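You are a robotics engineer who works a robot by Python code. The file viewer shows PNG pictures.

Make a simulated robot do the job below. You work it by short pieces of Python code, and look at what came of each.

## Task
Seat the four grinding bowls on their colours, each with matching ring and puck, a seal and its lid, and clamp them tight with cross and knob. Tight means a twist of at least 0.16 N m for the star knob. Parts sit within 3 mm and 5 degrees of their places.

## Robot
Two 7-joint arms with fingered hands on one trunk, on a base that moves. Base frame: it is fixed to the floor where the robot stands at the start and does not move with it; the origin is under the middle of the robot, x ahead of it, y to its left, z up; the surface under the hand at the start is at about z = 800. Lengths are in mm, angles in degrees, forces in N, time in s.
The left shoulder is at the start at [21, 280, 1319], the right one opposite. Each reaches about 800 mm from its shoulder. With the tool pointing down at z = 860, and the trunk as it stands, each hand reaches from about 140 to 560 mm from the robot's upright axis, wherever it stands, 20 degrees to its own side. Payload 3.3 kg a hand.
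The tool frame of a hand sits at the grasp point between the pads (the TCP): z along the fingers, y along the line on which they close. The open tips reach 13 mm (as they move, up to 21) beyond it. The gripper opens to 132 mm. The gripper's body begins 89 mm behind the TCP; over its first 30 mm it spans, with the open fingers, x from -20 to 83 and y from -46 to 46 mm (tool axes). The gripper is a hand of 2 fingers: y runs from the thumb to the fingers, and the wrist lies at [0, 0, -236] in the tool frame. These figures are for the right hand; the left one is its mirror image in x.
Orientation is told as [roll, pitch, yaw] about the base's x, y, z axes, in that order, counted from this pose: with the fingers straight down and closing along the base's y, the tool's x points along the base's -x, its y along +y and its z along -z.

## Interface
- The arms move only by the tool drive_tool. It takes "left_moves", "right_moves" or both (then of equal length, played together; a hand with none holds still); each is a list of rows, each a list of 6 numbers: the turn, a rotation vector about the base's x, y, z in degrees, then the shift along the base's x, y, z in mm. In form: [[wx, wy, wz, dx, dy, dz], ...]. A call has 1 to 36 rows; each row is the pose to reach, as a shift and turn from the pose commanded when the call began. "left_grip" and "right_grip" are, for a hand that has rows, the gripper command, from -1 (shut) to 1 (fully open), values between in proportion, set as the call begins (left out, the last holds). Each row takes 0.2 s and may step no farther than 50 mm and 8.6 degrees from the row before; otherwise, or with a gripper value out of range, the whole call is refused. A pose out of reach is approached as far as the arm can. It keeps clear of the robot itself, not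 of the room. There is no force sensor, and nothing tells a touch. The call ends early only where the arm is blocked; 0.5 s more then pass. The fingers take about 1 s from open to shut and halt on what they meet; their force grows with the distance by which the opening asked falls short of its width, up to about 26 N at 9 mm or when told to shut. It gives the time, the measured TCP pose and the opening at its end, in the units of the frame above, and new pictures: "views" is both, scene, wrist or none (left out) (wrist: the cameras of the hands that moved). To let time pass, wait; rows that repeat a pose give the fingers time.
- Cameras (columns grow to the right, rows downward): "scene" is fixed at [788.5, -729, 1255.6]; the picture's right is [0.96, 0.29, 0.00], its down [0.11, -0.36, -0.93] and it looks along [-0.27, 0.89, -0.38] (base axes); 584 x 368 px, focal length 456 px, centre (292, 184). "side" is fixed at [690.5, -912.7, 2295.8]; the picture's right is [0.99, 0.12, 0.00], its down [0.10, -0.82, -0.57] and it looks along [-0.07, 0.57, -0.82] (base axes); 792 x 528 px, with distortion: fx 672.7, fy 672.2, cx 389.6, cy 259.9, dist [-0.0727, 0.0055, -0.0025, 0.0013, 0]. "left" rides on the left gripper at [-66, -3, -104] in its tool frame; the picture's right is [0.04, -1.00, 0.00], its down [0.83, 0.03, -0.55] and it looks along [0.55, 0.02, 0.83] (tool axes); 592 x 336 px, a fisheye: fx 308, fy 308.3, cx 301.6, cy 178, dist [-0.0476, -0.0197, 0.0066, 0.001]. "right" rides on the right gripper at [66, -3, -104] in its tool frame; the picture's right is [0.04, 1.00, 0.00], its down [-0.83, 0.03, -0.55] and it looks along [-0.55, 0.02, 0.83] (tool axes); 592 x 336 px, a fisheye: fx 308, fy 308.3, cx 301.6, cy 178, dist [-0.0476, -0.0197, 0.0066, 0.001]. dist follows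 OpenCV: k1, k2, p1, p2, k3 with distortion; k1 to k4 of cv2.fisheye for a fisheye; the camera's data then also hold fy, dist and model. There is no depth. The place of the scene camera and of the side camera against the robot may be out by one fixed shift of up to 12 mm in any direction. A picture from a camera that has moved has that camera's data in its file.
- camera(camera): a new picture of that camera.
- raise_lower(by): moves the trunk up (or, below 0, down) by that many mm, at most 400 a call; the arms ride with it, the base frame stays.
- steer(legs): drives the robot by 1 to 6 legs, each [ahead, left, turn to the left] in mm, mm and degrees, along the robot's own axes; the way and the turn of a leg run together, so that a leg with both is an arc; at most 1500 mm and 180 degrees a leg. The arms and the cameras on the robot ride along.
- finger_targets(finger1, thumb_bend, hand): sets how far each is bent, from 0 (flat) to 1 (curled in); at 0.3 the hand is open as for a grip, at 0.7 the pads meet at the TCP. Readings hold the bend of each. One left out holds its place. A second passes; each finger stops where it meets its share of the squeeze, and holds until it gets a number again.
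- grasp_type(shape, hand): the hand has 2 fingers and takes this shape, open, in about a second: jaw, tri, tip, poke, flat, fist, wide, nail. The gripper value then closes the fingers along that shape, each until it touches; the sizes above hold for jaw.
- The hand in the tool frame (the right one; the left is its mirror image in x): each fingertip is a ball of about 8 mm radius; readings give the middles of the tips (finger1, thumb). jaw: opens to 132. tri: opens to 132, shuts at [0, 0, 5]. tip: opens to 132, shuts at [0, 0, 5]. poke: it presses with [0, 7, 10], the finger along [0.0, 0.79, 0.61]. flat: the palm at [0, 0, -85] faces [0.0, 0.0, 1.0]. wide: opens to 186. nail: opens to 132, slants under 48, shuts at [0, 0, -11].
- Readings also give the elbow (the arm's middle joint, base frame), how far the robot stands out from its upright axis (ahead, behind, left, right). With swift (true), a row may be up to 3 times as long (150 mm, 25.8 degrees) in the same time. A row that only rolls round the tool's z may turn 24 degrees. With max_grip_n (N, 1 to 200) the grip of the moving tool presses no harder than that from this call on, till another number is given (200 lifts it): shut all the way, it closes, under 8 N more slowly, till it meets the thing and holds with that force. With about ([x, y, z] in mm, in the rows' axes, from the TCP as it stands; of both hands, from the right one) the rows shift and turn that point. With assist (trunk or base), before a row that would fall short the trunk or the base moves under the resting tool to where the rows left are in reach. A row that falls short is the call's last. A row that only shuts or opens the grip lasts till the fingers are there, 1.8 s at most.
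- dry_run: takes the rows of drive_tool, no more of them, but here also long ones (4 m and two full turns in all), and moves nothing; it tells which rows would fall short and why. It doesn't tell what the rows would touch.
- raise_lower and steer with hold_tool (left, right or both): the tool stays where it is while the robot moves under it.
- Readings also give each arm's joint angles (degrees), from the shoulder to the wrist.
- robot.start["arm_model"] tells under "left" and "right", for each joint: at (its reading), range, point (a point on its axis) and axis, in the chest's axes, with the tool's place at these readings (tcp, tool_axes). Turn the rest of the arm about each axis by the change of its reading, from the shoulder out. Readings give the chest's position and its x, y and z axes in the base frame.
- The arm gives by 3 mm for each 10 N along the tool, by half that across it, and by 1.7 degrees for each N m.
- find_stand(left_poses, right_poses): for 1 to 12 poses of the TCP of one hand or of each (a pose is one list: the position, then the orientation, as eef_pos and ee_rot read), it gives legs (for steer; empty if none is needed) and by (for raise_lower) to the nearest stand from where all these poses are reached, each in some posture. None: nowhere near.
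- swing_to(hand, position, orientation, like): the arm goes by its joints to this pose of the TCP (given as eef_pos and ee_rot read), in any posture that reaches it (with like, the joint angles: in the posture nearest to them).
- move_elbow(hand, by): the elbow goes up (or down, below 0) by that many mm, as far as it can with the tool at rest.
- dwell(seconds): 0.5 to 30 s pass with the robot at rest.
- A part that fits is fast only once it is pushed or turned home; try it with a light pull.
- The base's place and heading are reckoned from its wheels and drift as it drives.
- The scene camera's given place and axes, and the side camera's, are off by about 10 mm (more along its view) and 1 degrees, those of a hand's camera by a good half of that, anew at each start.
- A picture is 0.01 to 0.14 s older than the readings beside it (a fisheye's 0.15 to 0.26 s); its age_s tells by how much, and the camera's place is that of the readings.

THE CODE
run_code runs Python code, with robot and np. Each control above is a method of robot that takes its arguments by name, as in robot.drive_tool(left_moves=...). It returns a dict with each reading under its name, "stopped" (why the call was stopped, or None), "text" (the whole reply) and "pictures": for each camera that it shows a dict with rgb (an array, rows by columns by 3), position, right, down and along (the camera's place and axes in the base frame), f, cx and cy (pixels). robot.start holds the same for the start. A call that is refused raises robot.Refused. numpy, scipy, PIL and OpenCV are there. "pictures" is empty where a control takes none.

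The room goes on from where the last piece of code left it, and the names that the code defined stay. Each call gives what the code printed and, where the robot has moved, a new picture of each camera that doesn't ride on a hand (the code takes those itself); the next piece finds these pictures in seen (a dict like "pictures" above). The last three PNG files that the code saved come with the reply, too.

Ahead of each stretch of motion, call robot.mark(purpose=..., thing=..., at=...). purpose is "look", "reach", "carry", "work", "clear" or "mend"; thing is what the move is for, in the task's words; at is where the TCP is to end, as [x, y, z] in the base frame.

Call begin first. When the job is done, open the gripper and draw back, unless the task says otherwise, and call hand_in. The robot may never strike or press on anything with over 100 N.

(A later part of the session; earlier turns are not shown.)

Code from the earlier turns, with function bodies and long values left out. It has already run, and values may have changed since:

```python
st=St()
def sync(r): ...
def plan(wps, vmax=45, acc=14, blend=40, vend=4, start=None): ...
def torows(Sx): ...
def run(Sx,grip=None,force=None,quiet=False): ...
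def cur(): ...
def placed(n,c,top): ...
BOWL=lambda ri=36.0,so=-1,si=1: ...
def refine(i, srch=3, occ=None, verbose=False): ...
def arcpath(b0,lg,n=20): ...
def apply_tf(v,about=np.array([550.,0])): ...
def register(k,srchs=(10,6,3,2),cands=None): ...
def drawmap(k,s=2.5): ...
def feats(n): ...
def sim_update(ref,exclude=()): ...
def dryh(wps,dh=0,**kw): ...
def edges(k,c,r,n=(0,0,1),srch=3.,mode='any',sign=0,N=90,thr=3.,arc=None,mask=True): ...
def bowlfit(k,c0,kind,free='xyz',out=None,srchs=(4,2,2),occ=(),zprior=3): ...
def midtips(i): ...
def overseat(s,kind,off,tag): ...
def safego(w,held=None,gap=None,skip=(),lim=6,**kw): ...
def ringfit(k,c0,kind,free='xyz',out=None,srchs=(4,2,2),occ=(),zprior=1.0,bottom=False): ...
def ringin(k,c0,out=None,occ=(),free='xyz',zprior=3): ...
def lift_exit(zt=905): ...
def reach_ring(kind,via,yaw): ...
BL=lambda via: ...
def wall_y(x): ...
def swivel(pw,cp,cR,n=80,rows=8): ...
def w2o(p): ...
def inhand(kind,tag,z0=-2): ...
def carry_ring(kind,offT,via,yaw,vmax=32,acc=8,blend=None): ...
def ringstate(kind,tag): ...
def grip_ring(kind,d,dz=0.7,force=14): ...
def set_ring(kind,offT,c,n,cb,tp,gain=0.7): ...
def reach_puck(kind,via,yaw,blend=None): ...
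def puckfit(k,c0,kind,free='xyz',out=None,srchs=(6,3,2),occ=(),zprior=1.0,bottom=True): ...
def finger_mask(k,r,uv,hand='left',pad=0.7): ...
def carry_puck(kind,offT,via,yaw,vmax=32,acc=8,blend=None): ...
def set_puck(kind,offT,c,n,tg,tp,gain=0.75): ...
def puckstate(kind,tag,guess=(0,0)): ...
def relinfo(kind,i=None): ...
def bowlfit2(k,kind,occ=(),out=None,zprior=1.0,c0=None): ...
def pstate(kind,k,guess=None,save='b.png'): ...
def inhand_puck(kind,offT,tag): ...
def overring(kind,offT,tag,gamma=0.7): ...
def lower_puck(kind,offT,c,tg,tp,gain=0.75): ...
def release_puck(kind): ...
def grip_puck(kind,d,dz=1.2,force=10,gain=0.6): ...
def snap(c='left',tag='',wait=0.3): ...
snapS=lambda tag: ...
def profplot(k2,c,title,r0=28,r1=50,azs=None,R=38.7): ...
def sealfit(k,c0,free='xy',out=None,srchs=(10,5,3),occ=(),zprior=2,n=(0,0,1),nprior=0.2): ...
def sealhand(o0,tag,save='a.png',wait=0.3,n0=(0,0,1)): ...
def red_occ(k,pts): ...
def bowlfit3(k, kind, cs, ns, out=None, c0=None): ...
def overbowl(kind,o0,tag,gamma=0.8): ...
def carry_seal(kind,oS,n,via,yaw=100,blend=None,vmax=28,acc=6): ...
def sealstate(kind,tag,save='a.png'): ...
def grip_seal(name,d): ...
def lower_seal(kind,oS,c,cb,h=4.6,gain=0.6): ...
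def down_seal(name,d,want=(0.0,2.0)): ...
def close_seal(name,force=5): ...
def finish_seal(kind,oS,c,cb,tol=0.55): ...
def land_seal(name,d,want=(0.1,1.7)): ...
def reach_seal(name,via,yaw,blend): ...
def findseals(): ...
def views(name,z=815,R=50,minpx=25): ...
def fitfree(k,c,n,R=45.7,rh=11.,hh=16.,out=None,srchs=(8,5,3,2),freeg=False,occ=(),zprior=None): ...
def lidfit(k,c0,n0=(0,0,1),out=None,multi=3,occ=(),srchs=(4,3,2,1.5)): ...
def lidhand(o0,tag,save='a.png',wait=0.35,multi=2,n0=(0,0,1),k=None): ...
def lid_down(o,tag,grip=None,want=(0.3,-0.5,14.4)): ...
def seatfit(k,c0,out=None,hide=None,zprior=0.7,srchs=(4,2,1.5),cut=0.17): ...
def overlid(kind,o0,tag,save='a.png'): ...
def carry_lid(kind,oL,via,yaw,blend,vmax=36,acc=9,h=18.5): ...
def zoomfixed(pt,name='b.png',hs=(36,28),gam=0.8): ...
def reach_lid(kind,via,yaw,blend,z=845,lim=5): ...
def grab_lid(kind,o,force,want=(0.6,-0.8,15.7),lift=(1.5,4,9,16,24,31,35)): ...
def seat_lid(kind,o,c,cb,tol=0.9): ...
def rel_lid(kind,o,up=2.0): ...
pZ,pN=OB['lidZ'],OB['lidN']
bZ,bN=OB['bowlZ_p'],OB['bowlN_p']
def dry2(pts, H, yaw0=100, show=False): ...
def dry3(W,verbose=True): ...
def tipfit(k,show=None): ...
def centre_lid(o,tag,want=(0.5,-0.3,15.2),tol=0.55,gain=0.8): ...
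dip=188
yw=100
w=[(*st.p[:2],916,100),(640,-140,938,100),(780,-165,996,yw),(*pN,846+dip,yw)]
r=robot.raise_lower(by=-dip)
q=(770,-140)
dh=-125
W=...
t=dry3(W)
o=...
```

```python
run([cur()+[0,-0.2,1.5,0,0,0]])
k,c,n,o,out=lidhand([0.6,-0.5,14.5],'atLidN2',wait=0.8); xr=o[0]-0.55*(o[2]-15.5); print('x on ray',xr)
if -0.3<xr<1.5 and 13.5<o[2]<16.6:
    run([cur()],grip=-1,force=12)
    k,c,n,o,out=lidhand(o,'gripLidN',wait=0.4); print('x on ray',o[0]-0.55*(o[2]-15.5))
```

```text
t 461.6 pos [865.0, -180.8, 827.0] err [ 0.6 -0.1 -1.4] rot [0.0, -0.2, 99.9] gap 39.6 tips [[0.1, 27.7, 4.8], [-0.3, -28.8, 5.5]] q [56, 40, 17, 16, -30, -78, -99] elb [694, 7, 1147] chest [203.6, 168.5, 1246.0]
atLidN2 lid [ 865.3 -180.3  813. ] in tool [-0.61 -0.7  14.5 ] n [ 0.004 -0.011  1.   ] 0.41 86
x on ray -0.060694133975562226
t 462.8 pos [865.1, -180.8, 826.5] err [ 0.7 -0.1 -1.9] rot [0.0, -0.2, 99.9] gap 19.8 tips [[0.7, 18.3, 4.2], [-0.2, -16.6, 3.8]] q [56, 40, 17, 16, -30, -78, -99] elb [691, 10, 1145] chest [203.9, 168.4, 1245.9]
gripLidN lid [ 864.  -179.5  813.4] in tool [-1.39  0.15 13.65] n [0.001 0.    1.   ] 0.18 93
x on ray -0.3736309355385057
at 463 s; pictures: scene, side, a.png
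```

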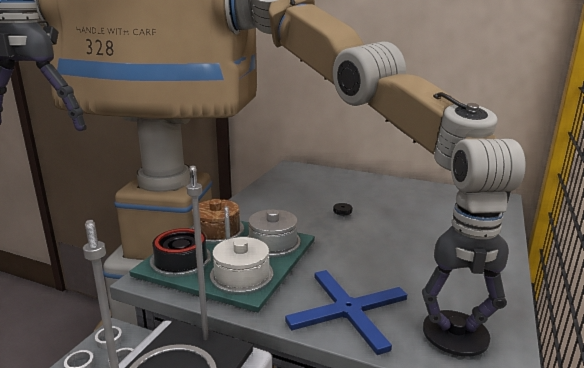

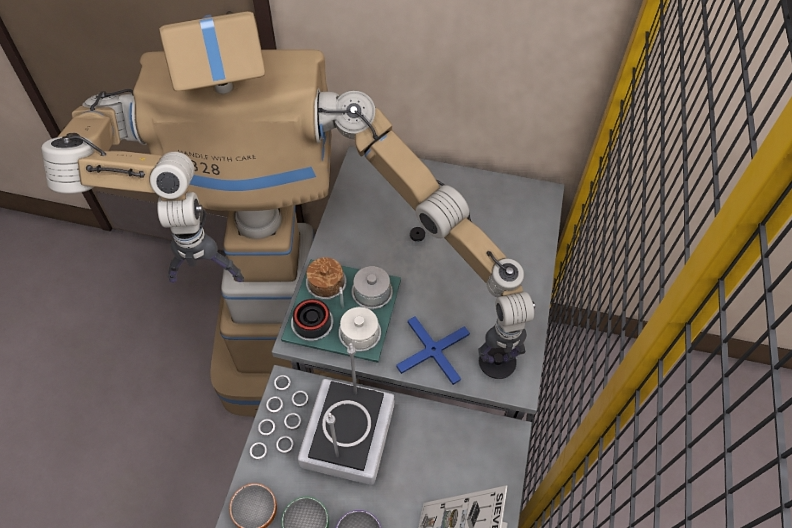

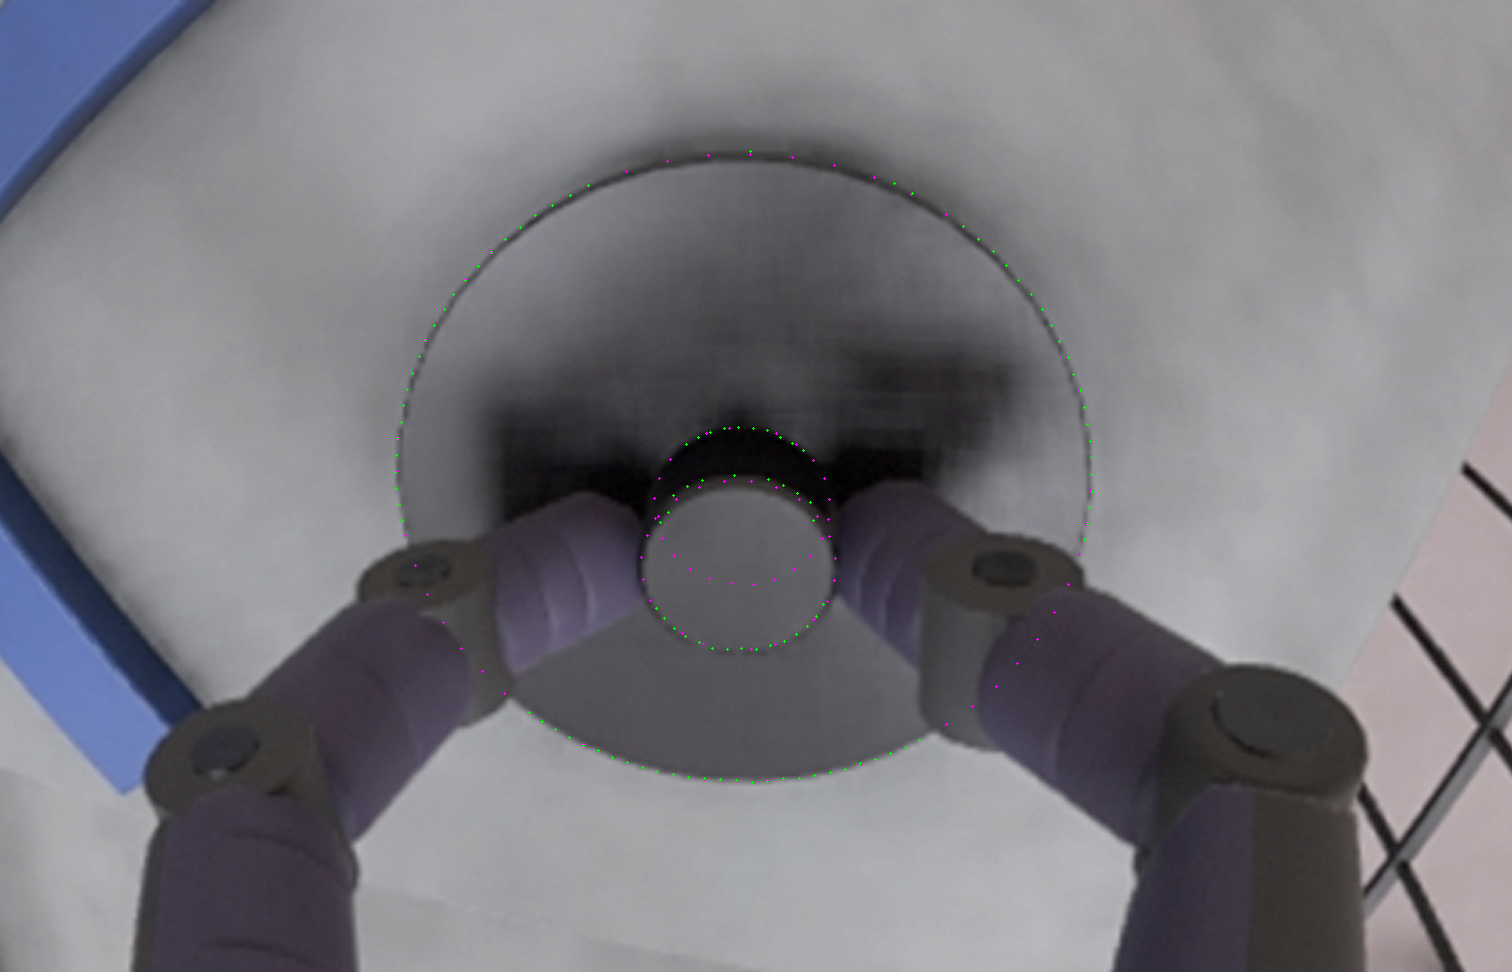

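```python
robot.mark(purpose='carry',thing='nitride lid',at=[*bN,882])
p0=cur()
Sx=[p0+[0,0,z_,0,0,0] for z_ in (1.5,4,8)]
Sx=np.vstack([Sx,plan([(p0[0]-4,p0[1]+2,p0[2]+22,100),(770,-140,852,100)],vmax=18,acc=5,blend=10,start=Sx[-1])])
print(robot.dry_run(left_moves=torows(Sx))['text'][:100])
run(Sx)
k,c,n,o,out=lidhand(o,'liftLidN',wait=0.4); print('x on ray',o[0]-0.55*(o[2]-15.5)); oL=o
```

```text
every row is in reach
left fingertips at the last pose, as now bent (base frame): [[754.0, -142.0, 8
t 466.9 pos [771.5, -138.5, 852.2] err [1.5 1.5 0.2] rot [0.0, -0.2, 99.9] gap 19.7 tips [[0.7, 18.3, 4.2], [-0.2, -16.6, 3.8]] q [28, 16, 36, 83, -9, -114, -117] elb [594, 50, 1008] chest [203.3, 168.7, 1245.5]
liftLidN lid [ 771.1 -137.3  838.7] in tool [-1.17  0.69 13.59] n [-0.007  0.007  1.   ] 0.32 86
x on ray -0.11809798159394513
at 467 s; pictures: scene, side, a.png
```

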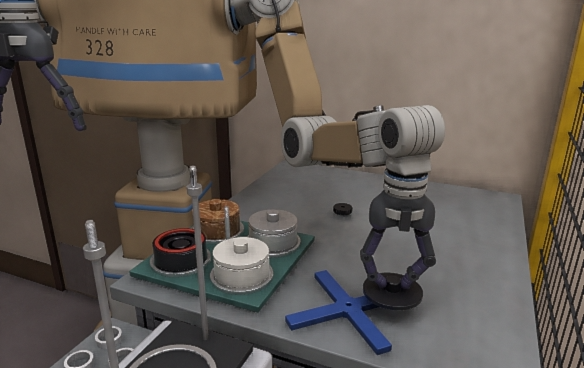

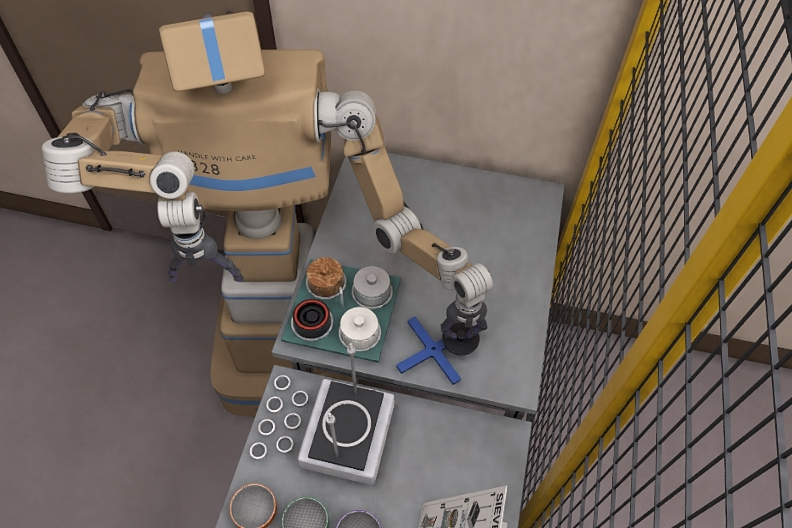

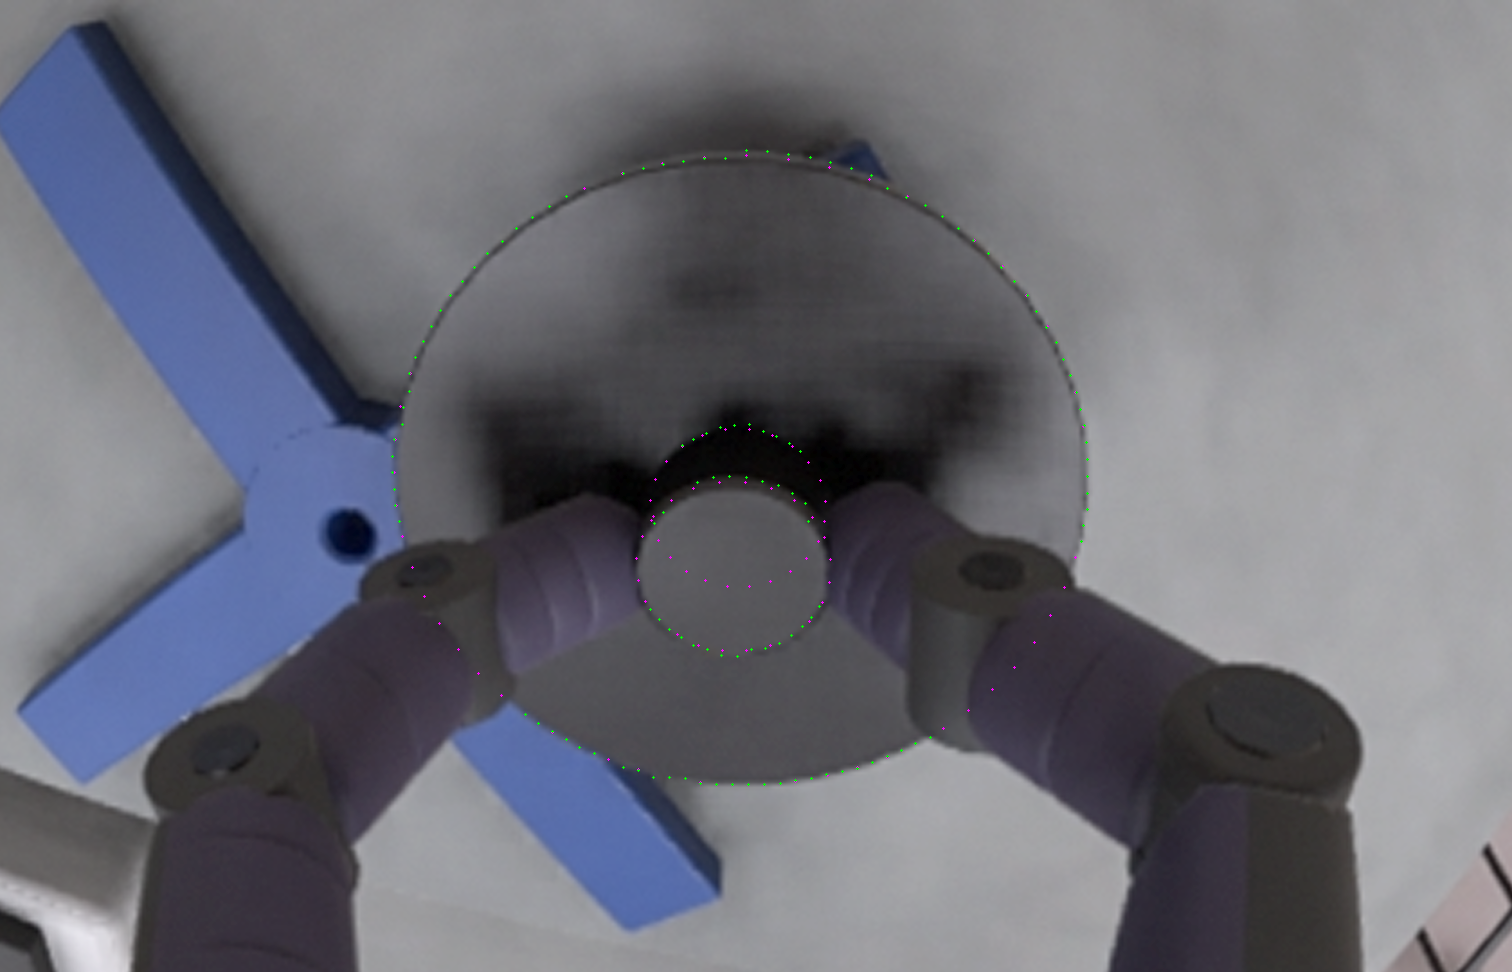

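```python
r=robot.raise_lower(by=130,hold_tool='left'); sync(r); print(st.p,st.yaw,st.tilt,r['chest position'],r['left_joint angles'],r['left_elbow'],r['left_finger_gap'],r['stopped'])
k,c,n,o,out=lidhand(oL,'raiseLidN',wait=0.4); print('x on ray',o[0]-0.55*(o[2]-15.5)); oL=o
W=[(700,-155,885,100),(620,-165,920,100),(480,-160,920,100),(*bN,914,100),(*bN,878,100),(*bN,914,100)]
print(dry3(W))
```

```text
[ 771.8 -138.7  851.9] 99.9 [0.09851093 0.01719291] [203.2, 170.2, 1370.6] [23.8, 16.6, 32.6, 59.0, -3.4, -87.5, -119.0] [592.3, 64.0, 1131.5] 19.8 None
raiseLidN lid [ 771.5 -137.5  838.4] in tool [-1.14  0.62 13.58] n [-0.007  0.011  1.   ] 0.29 85
x on ray -0.08023267775014653
every row is in reach
at 470 s; pictures: scene, side, a.png
```

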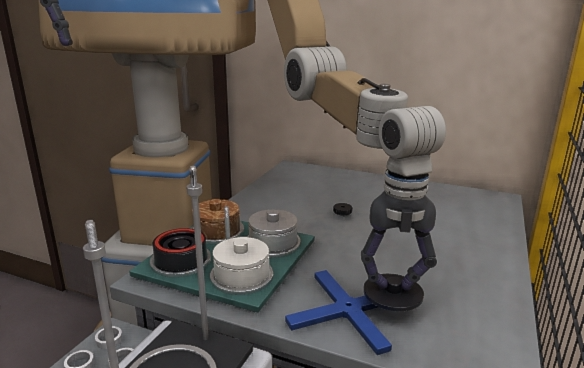

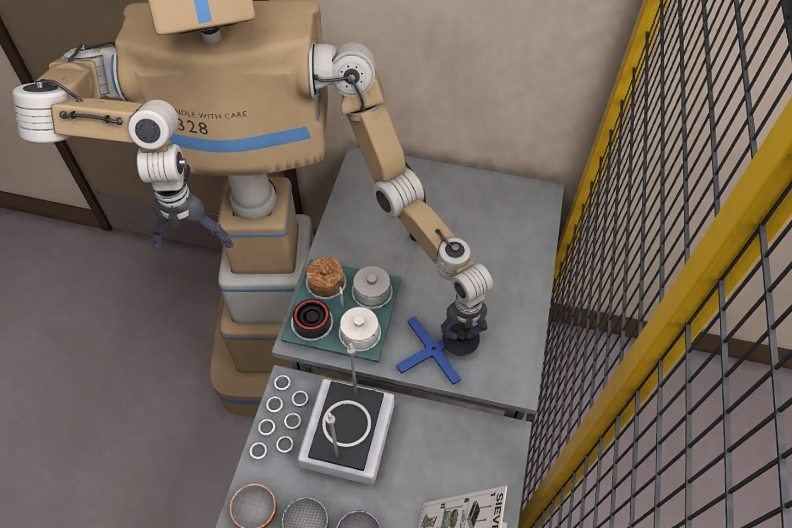

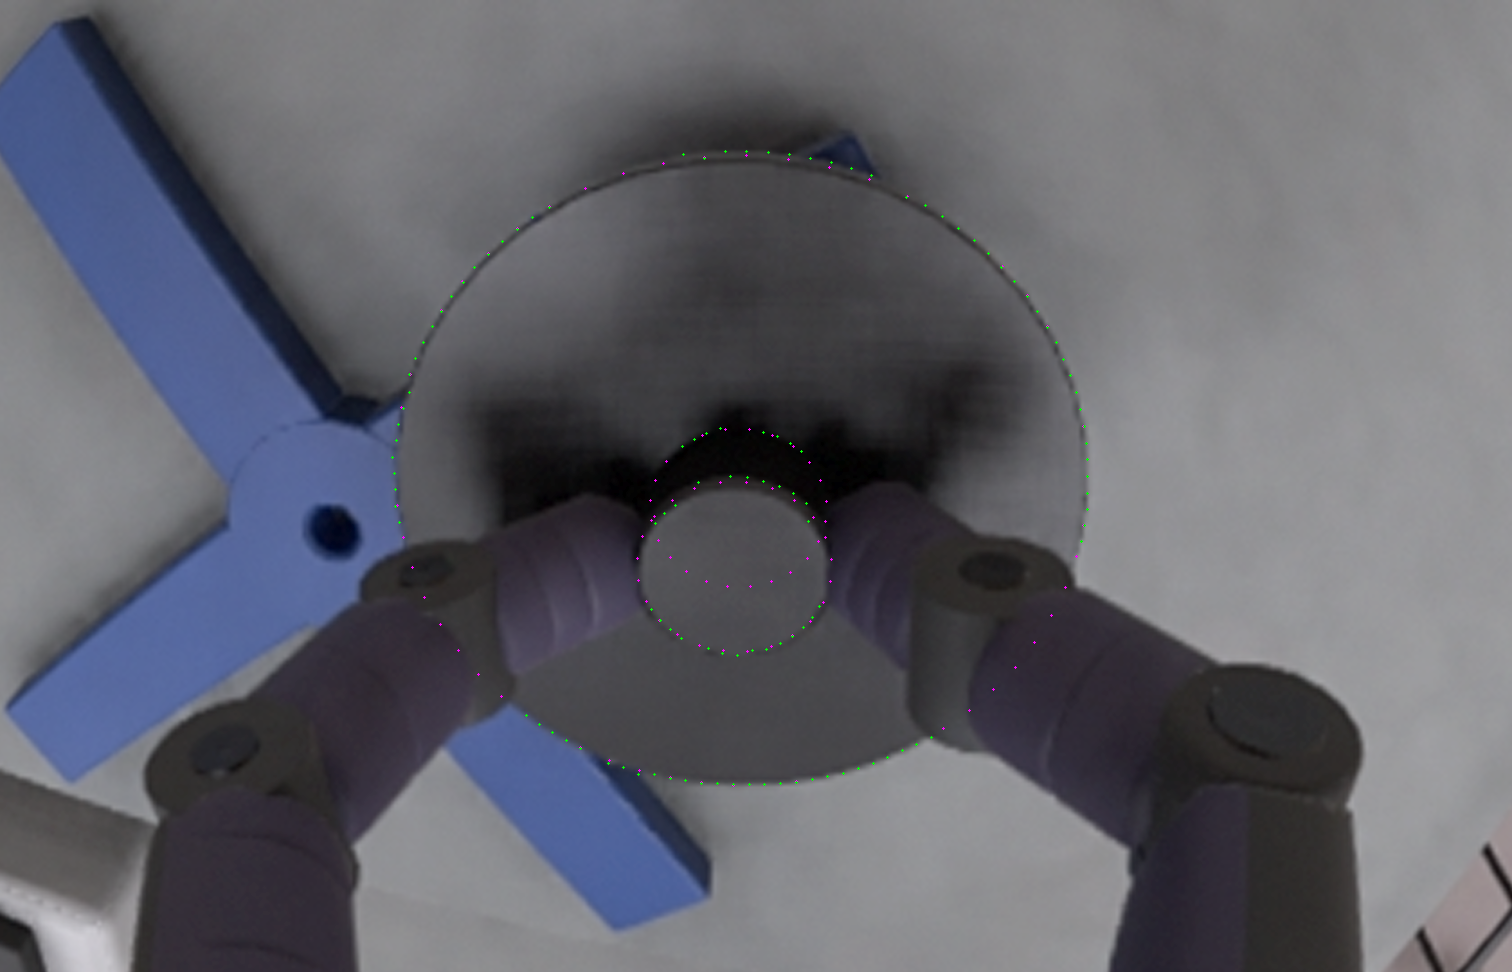

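```python
Sx=plan(W[:4],vmax=26,acc=6,blend=40); print(len(Sx))
r=robot.dry_run(left_moves=torows(Sx)); print(r['text']); print([k_ for k_ in r.keys()])
```

```text
20
every row is in reach
left fingertips at the last pose, as now bent (base frame): [[381.0, -125.0, 909.0], [415.0, -119.0, 910.0]]
['stopped', 'text', 'every row is in reach', 'left fingertips at the last pose, as now bent (base frame)', 'pictures']
at 470 s; pictures: scene, side
```

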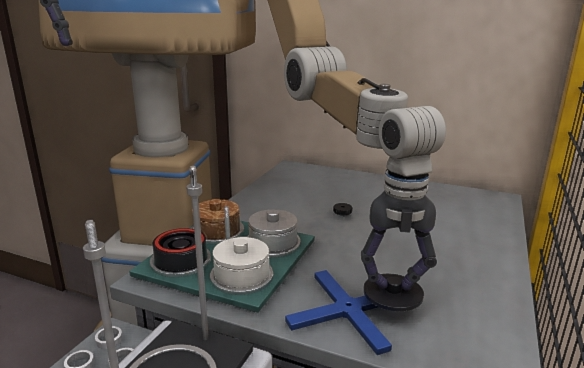

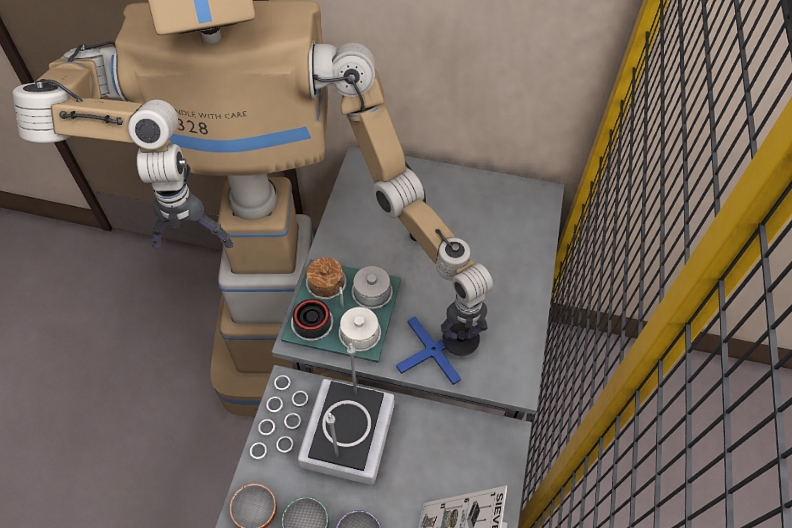

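```python
st.yaw=100.; st.tilt=np.zeros(2)
k,c,n,o,cb=carry_lid('N',oL,[(700,-155,888,100),(625,-165,921,100),(480,-160,921,100),(415,-130,916,100)],100,[40,40,50,14,10],vmax=24,acc=5,h=17.5); zoomfixed([*bN,860])
```

```text
t 474.5 pos [398.1, -123.1, 888.8] err [-1.1 -0.6 -0.9] rot [0.0, -0.1, 99.9] gap 19.8 tips [[0.7, 18.3, 4.2], [-0.2, -16.6, 3.8]] q [4, -1, -23, 100, 4, -105, -67] elb [474, 135, 1087] chest [202.9, 170.2, 1375.3]
lidOverN lid [ 397.  -123.8  875.7] in tool [ 0.12  0.85 14.62] n [-0.009  0.01   1.   ] 0.45 72
bowl [ 399.  -121.8  858.6] 38 0.12 bowl-lid [  2.01   2.   -17.1 ]
at 475 s; pictures: scene, side, a.png, b.png
```

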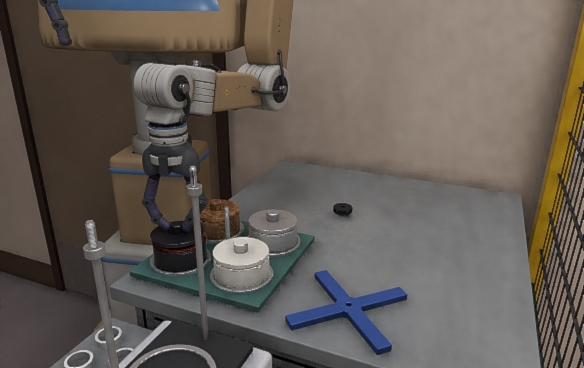

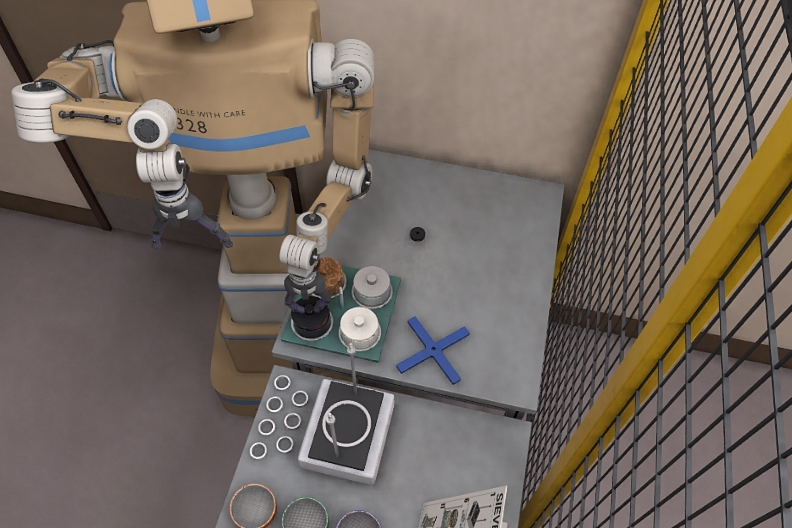

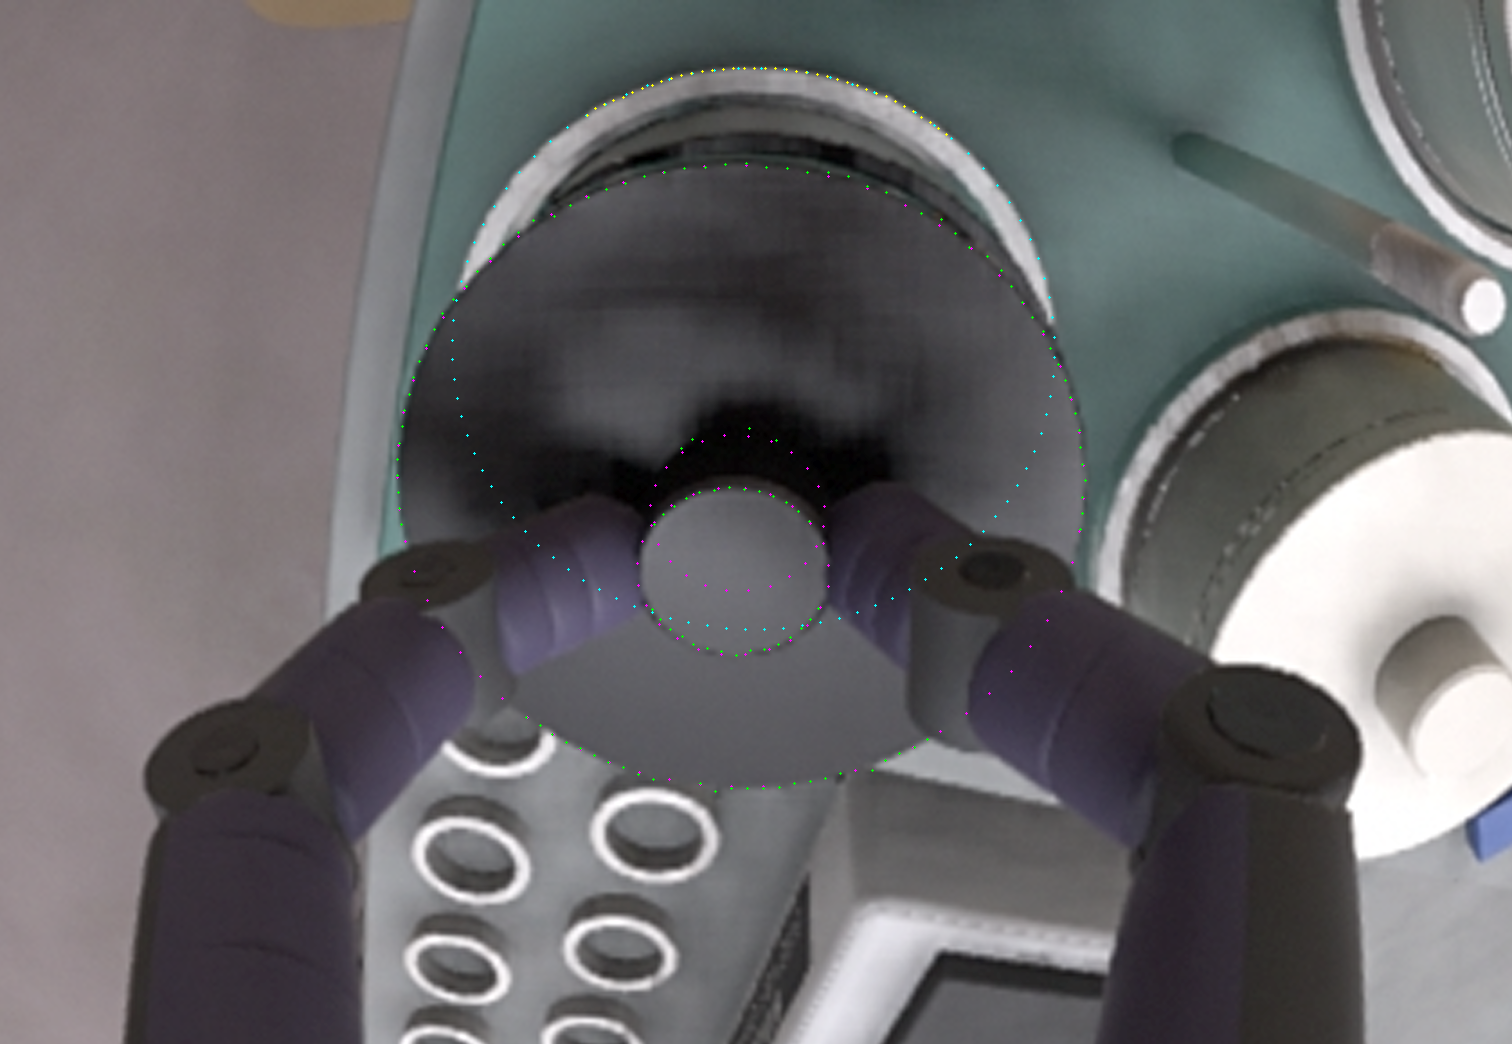

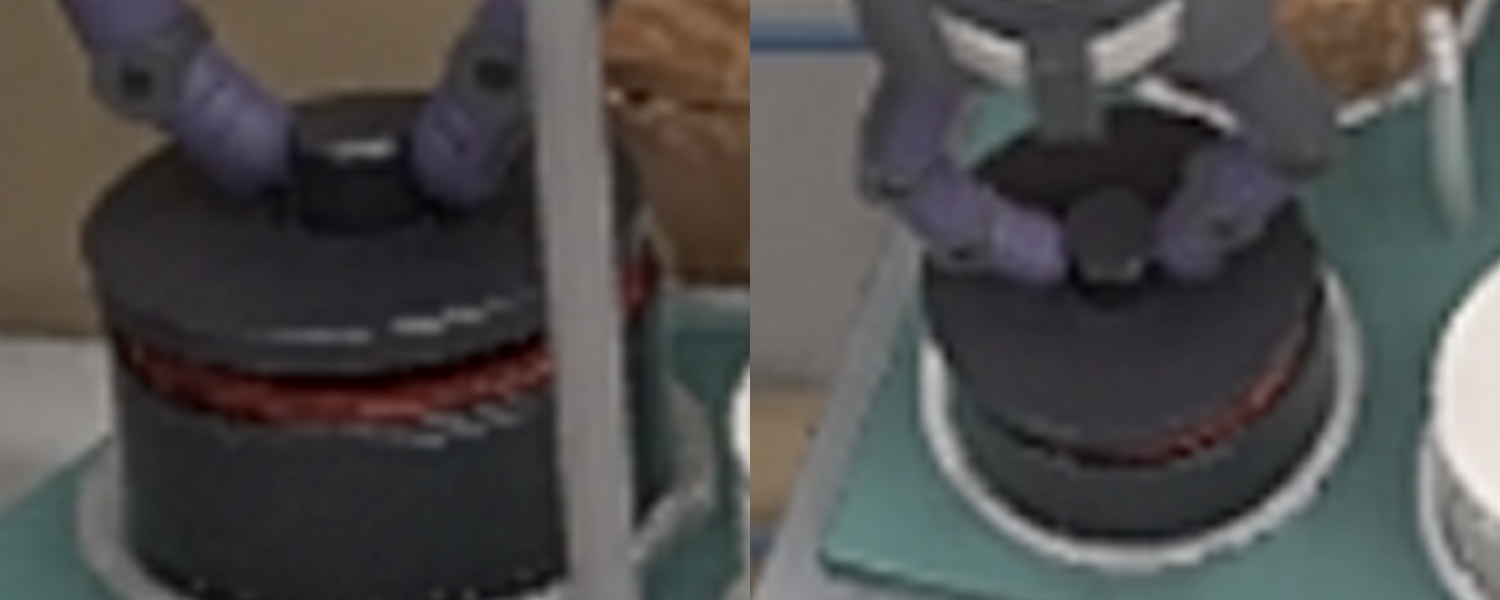

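```python
d=cb-c; d[:2]-=[0.3,0.5]
run([cur()+[*(0.85*d[:2]*g),f*(d[2]+14.2),0,0,0] for f,g in ((0.4,0.7),(1.0,1))])
k,c,n,o,cb=overlid('N',[-0.5,0.7,14],'lidInN'); zoomfixed([*bN,860])
```

```text
t 475.3 pos [400.4, -122.4, 884.9] err [-0.3 -1.2 -1.9] rot [0.0, -0.1, 99.9] gap 19.8 tips [[0.7, 18.3, 4.2], [-0.2, -16.6, 3.8]] q [4, -1, -23, 100, 4, -104, -67] elb [473, 136, 1089] chest [203.0, 170.2, 1375.3]
lidInN lid [ 399.1 -122.8  870.7] in tool [-0.45  0.63 14.4 ] n [-0.005  0.021  1.   ] 0.35 69
bowl [ 399.8 -123.   858.6] 40 0.16 bowl-lid [  0.71  -0.21 -12.11]
at 475 s; pictures: scene, side, a.png, b.png
```

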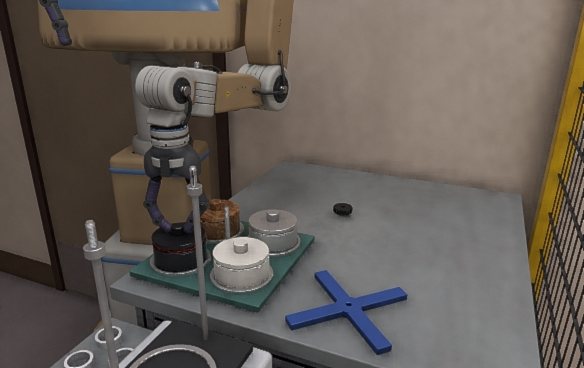

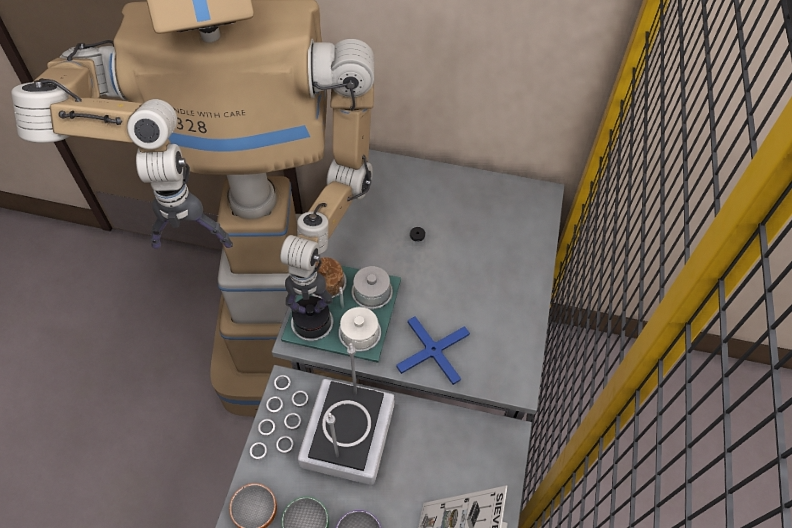

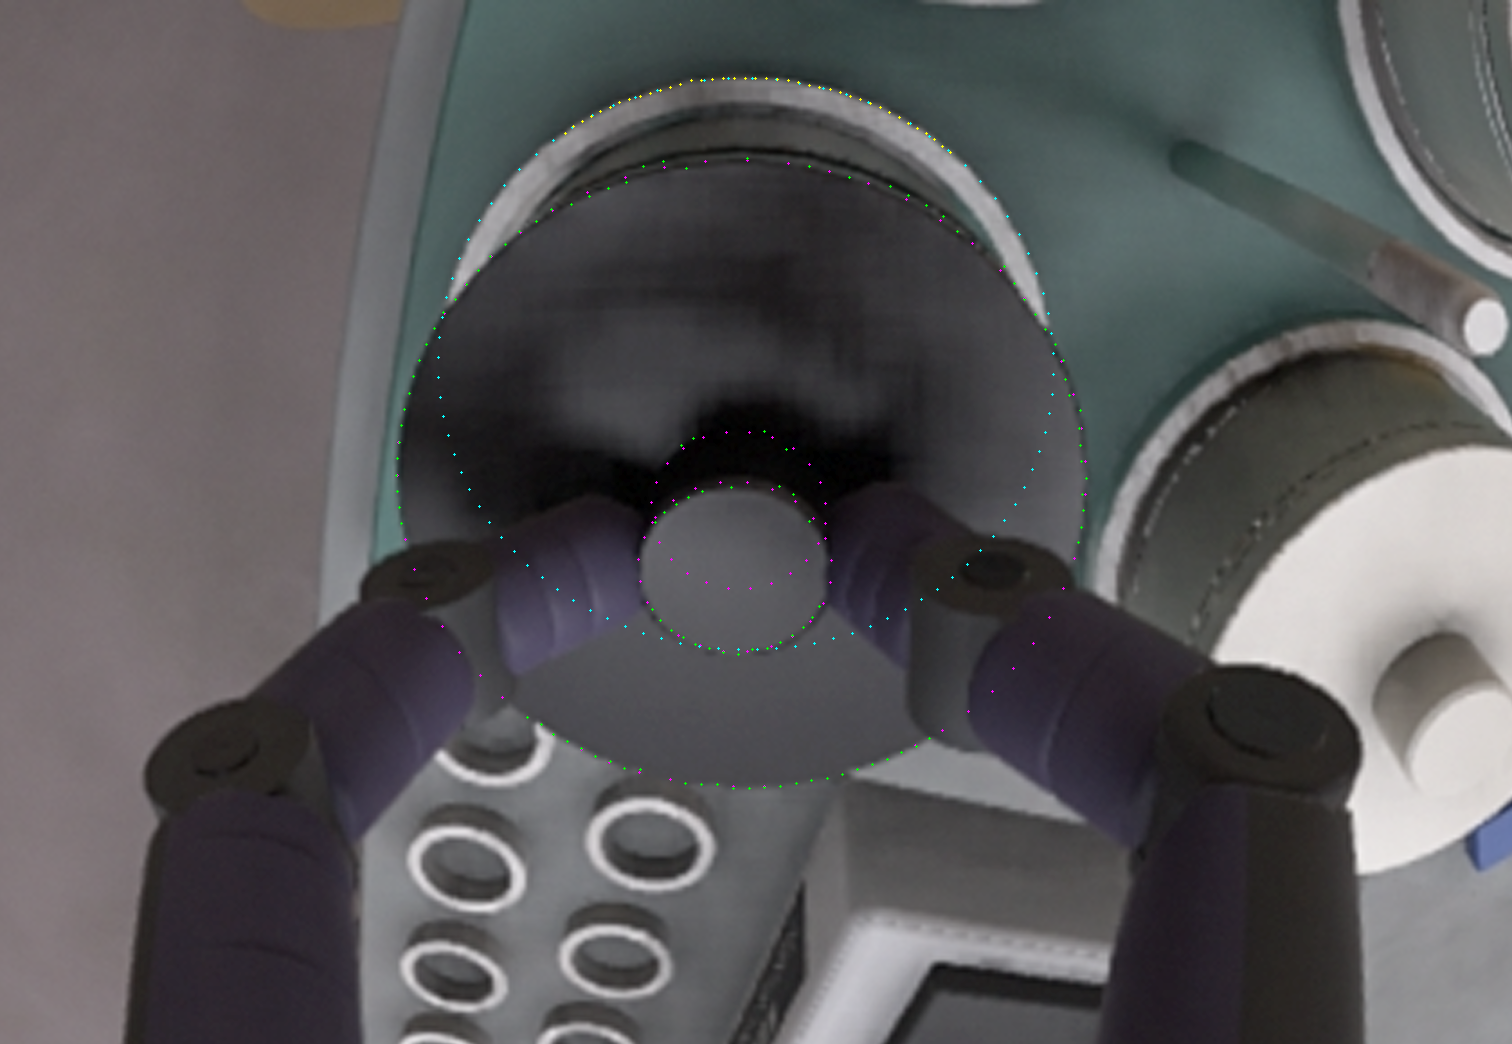

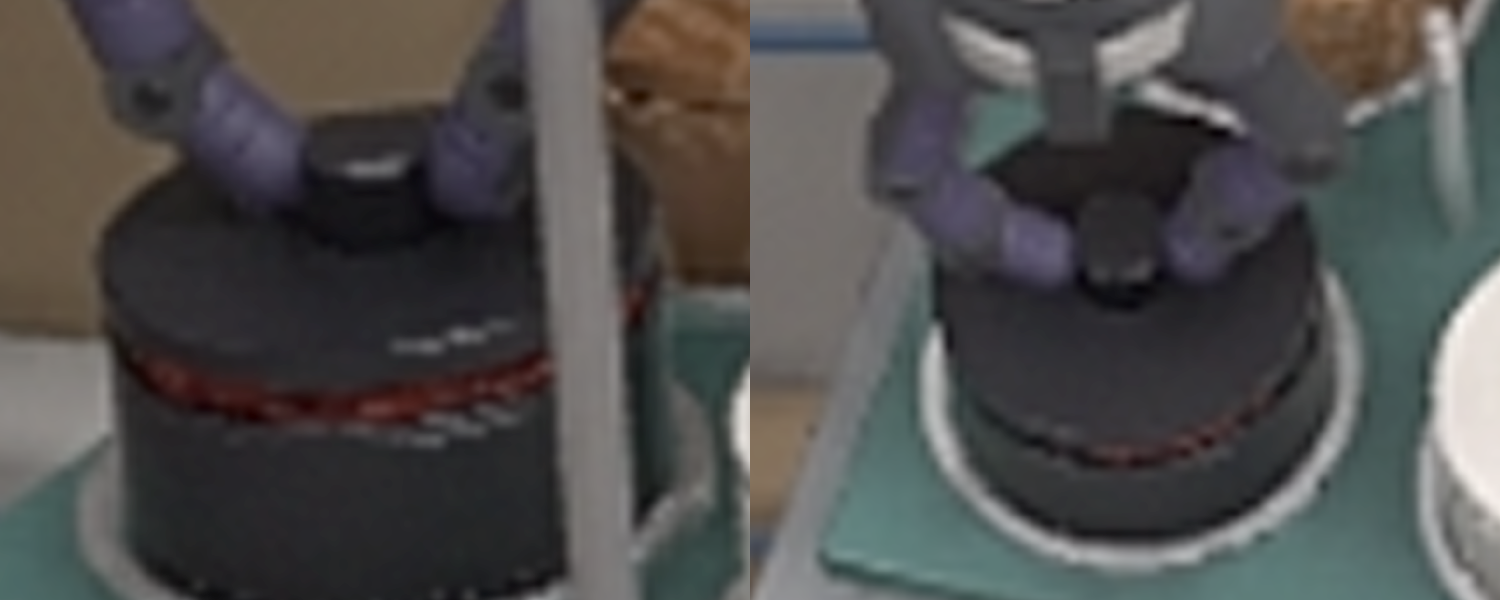

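```python
run([cur()+[0.15,0,f*-7.2,0,0,0] for f in (0.28,0.56,0.78,0.92,1.0)])
k,c,n,o,cb=overlid('N',[-0.5,0.7,14],'lidPressN'); zoomfixed([*bN,860])
```

```text
t 476.4 pos [399.7, -121.7, 880.4] err [-1.1 -0.5  0.8] rot [0.0, -0.1, 99.9] gap 20.2 tips [[0.7, 18.3, 4.2], [-0.2, -16.6, 3.8]] q [4, -1, -23, 99, 4, -103, -67] elb [470, 143, 1086] chest [202.8, 170.3, 1375.4]
lidPressN lid [ 398.4 -121.8  866.2] in tool [-0.59  0.54 14.29] n [0.002 0.016 1.   ] 0.31 82
bowl [ 399.3 -122.6  858.6] 41 0.16 bowl-lid [ 0.89 -0.81 -7.56]
at 476 s; pictures: scene, side, a.png, b.png
```

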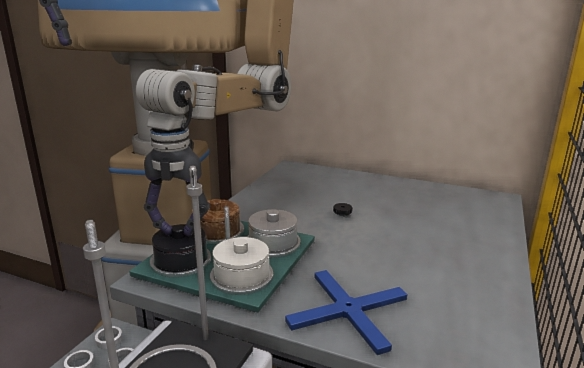

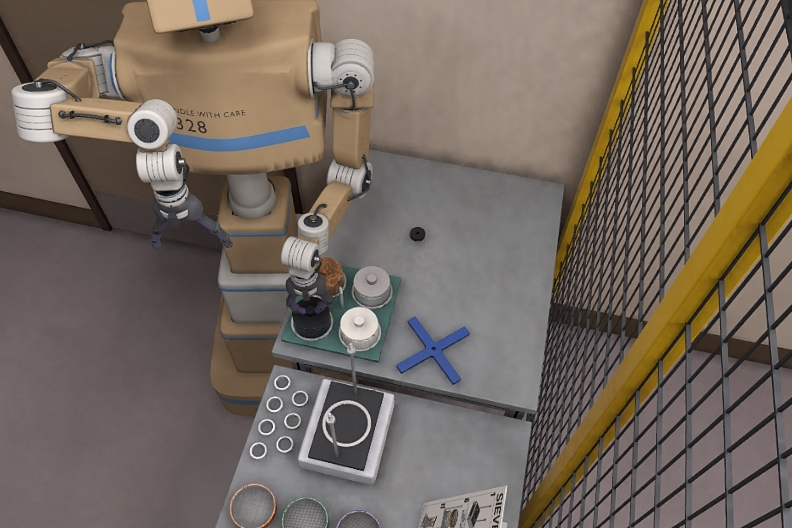

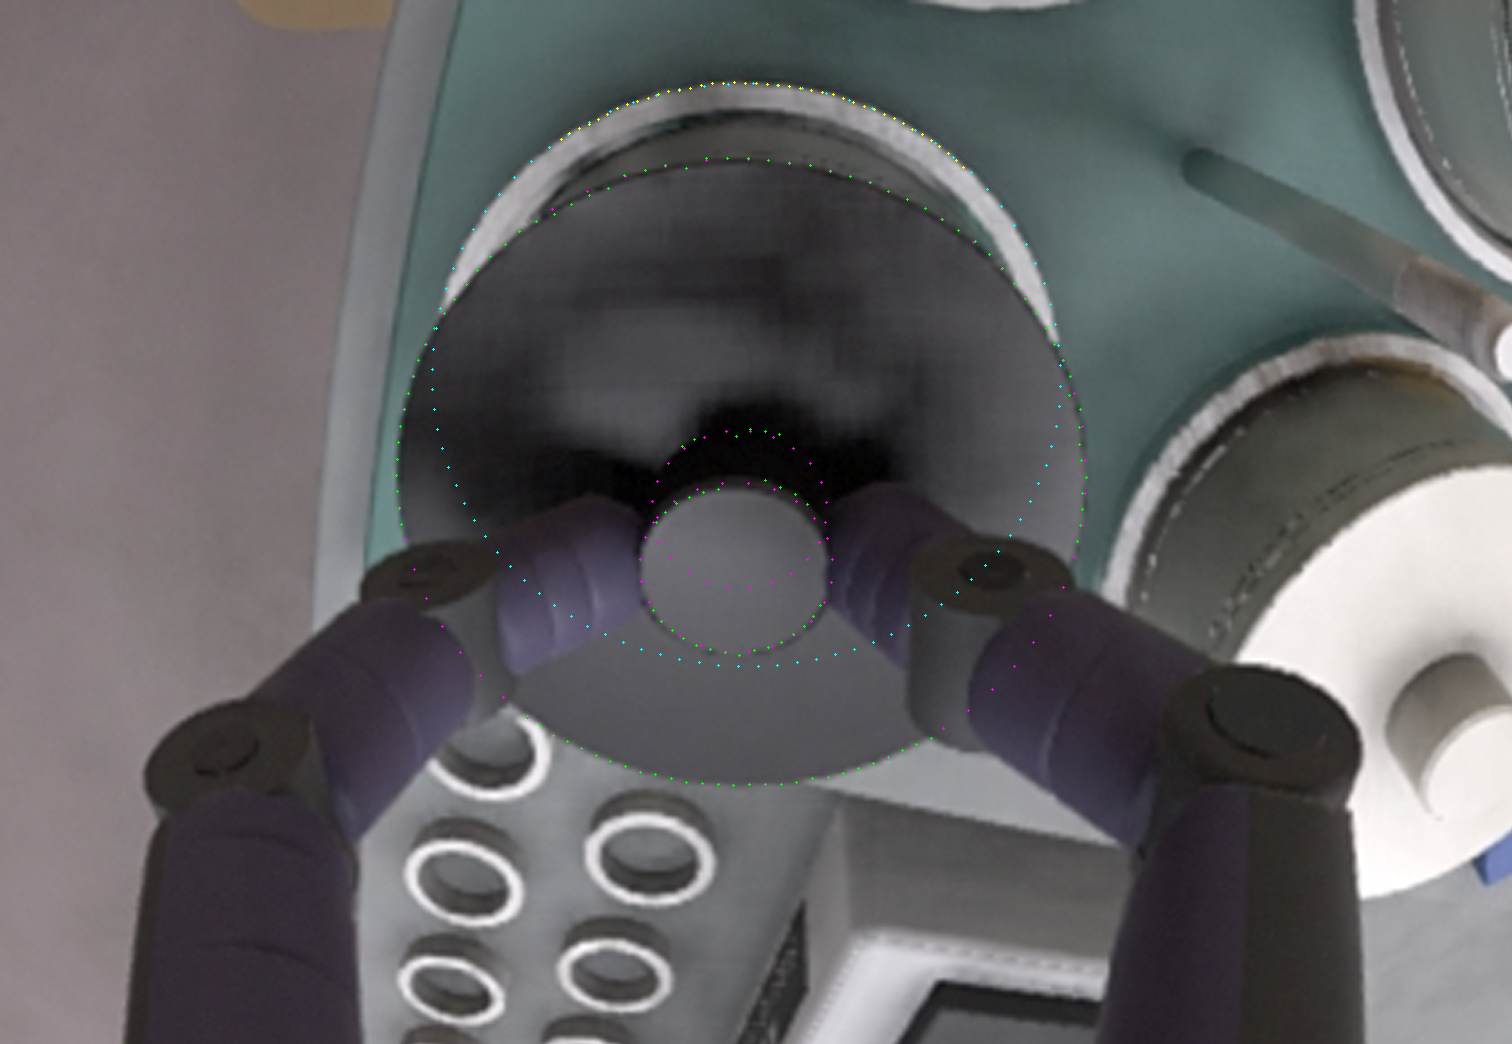

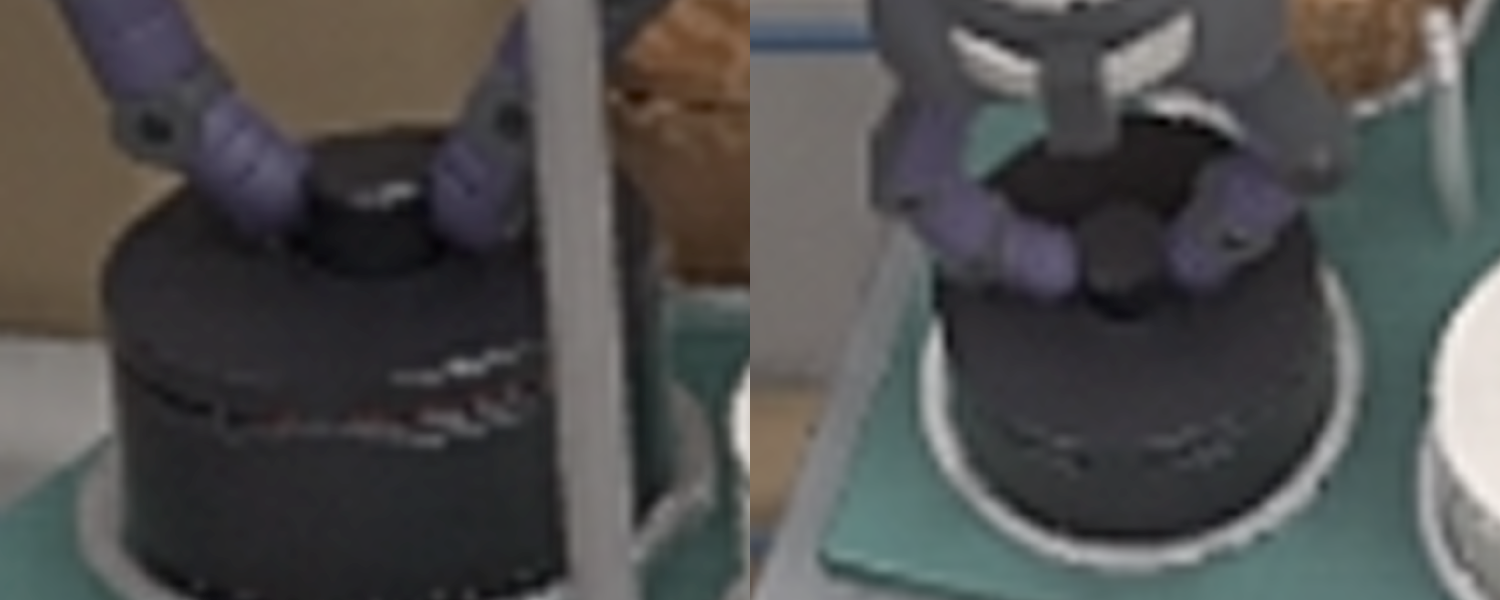

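```python
run([cur()+[0,-0.3,-1.5,0,0,0]])
rel_lid('N',np.array([-0.5,0.6,14.3]),up=2.6)
```

```text
t 476.9 pos [399.5, -121.3, 878.5] err [-1.3  0.2  0.4] rot [0.0, -0.1, 99.9] gap 20.1 tips [[0.7, 18.3, 4.2], [0.4, -16.2, 4.5]] q [4, -1, -22, 99, 3, -103, -67] elb [471, 140, 1088] chest [202.7, 170.7, 1375.4]
t 478.2 pos [399.8, -121.6, 881.4] err [-1.  -0.1  0.7] rot [0.0, -0.1, 99.9] gap 40.8 tips [[1.1, 28.1, 5.0], [-0.3, -28.1, 5.3]] q [4, -1, -23, 99, 3, -103, -67] elb [471, 140, 1088] chest [202.9, 170.4, 1375.3]
released: lid [ 397.9 -121.2  865. ] n [0.005 0.008 1.   ] bowl-lid [-0.01 -0.2  -6.44] 0.4 0.19
at 478 s; pictures: scene, side, a.png, b.png
```

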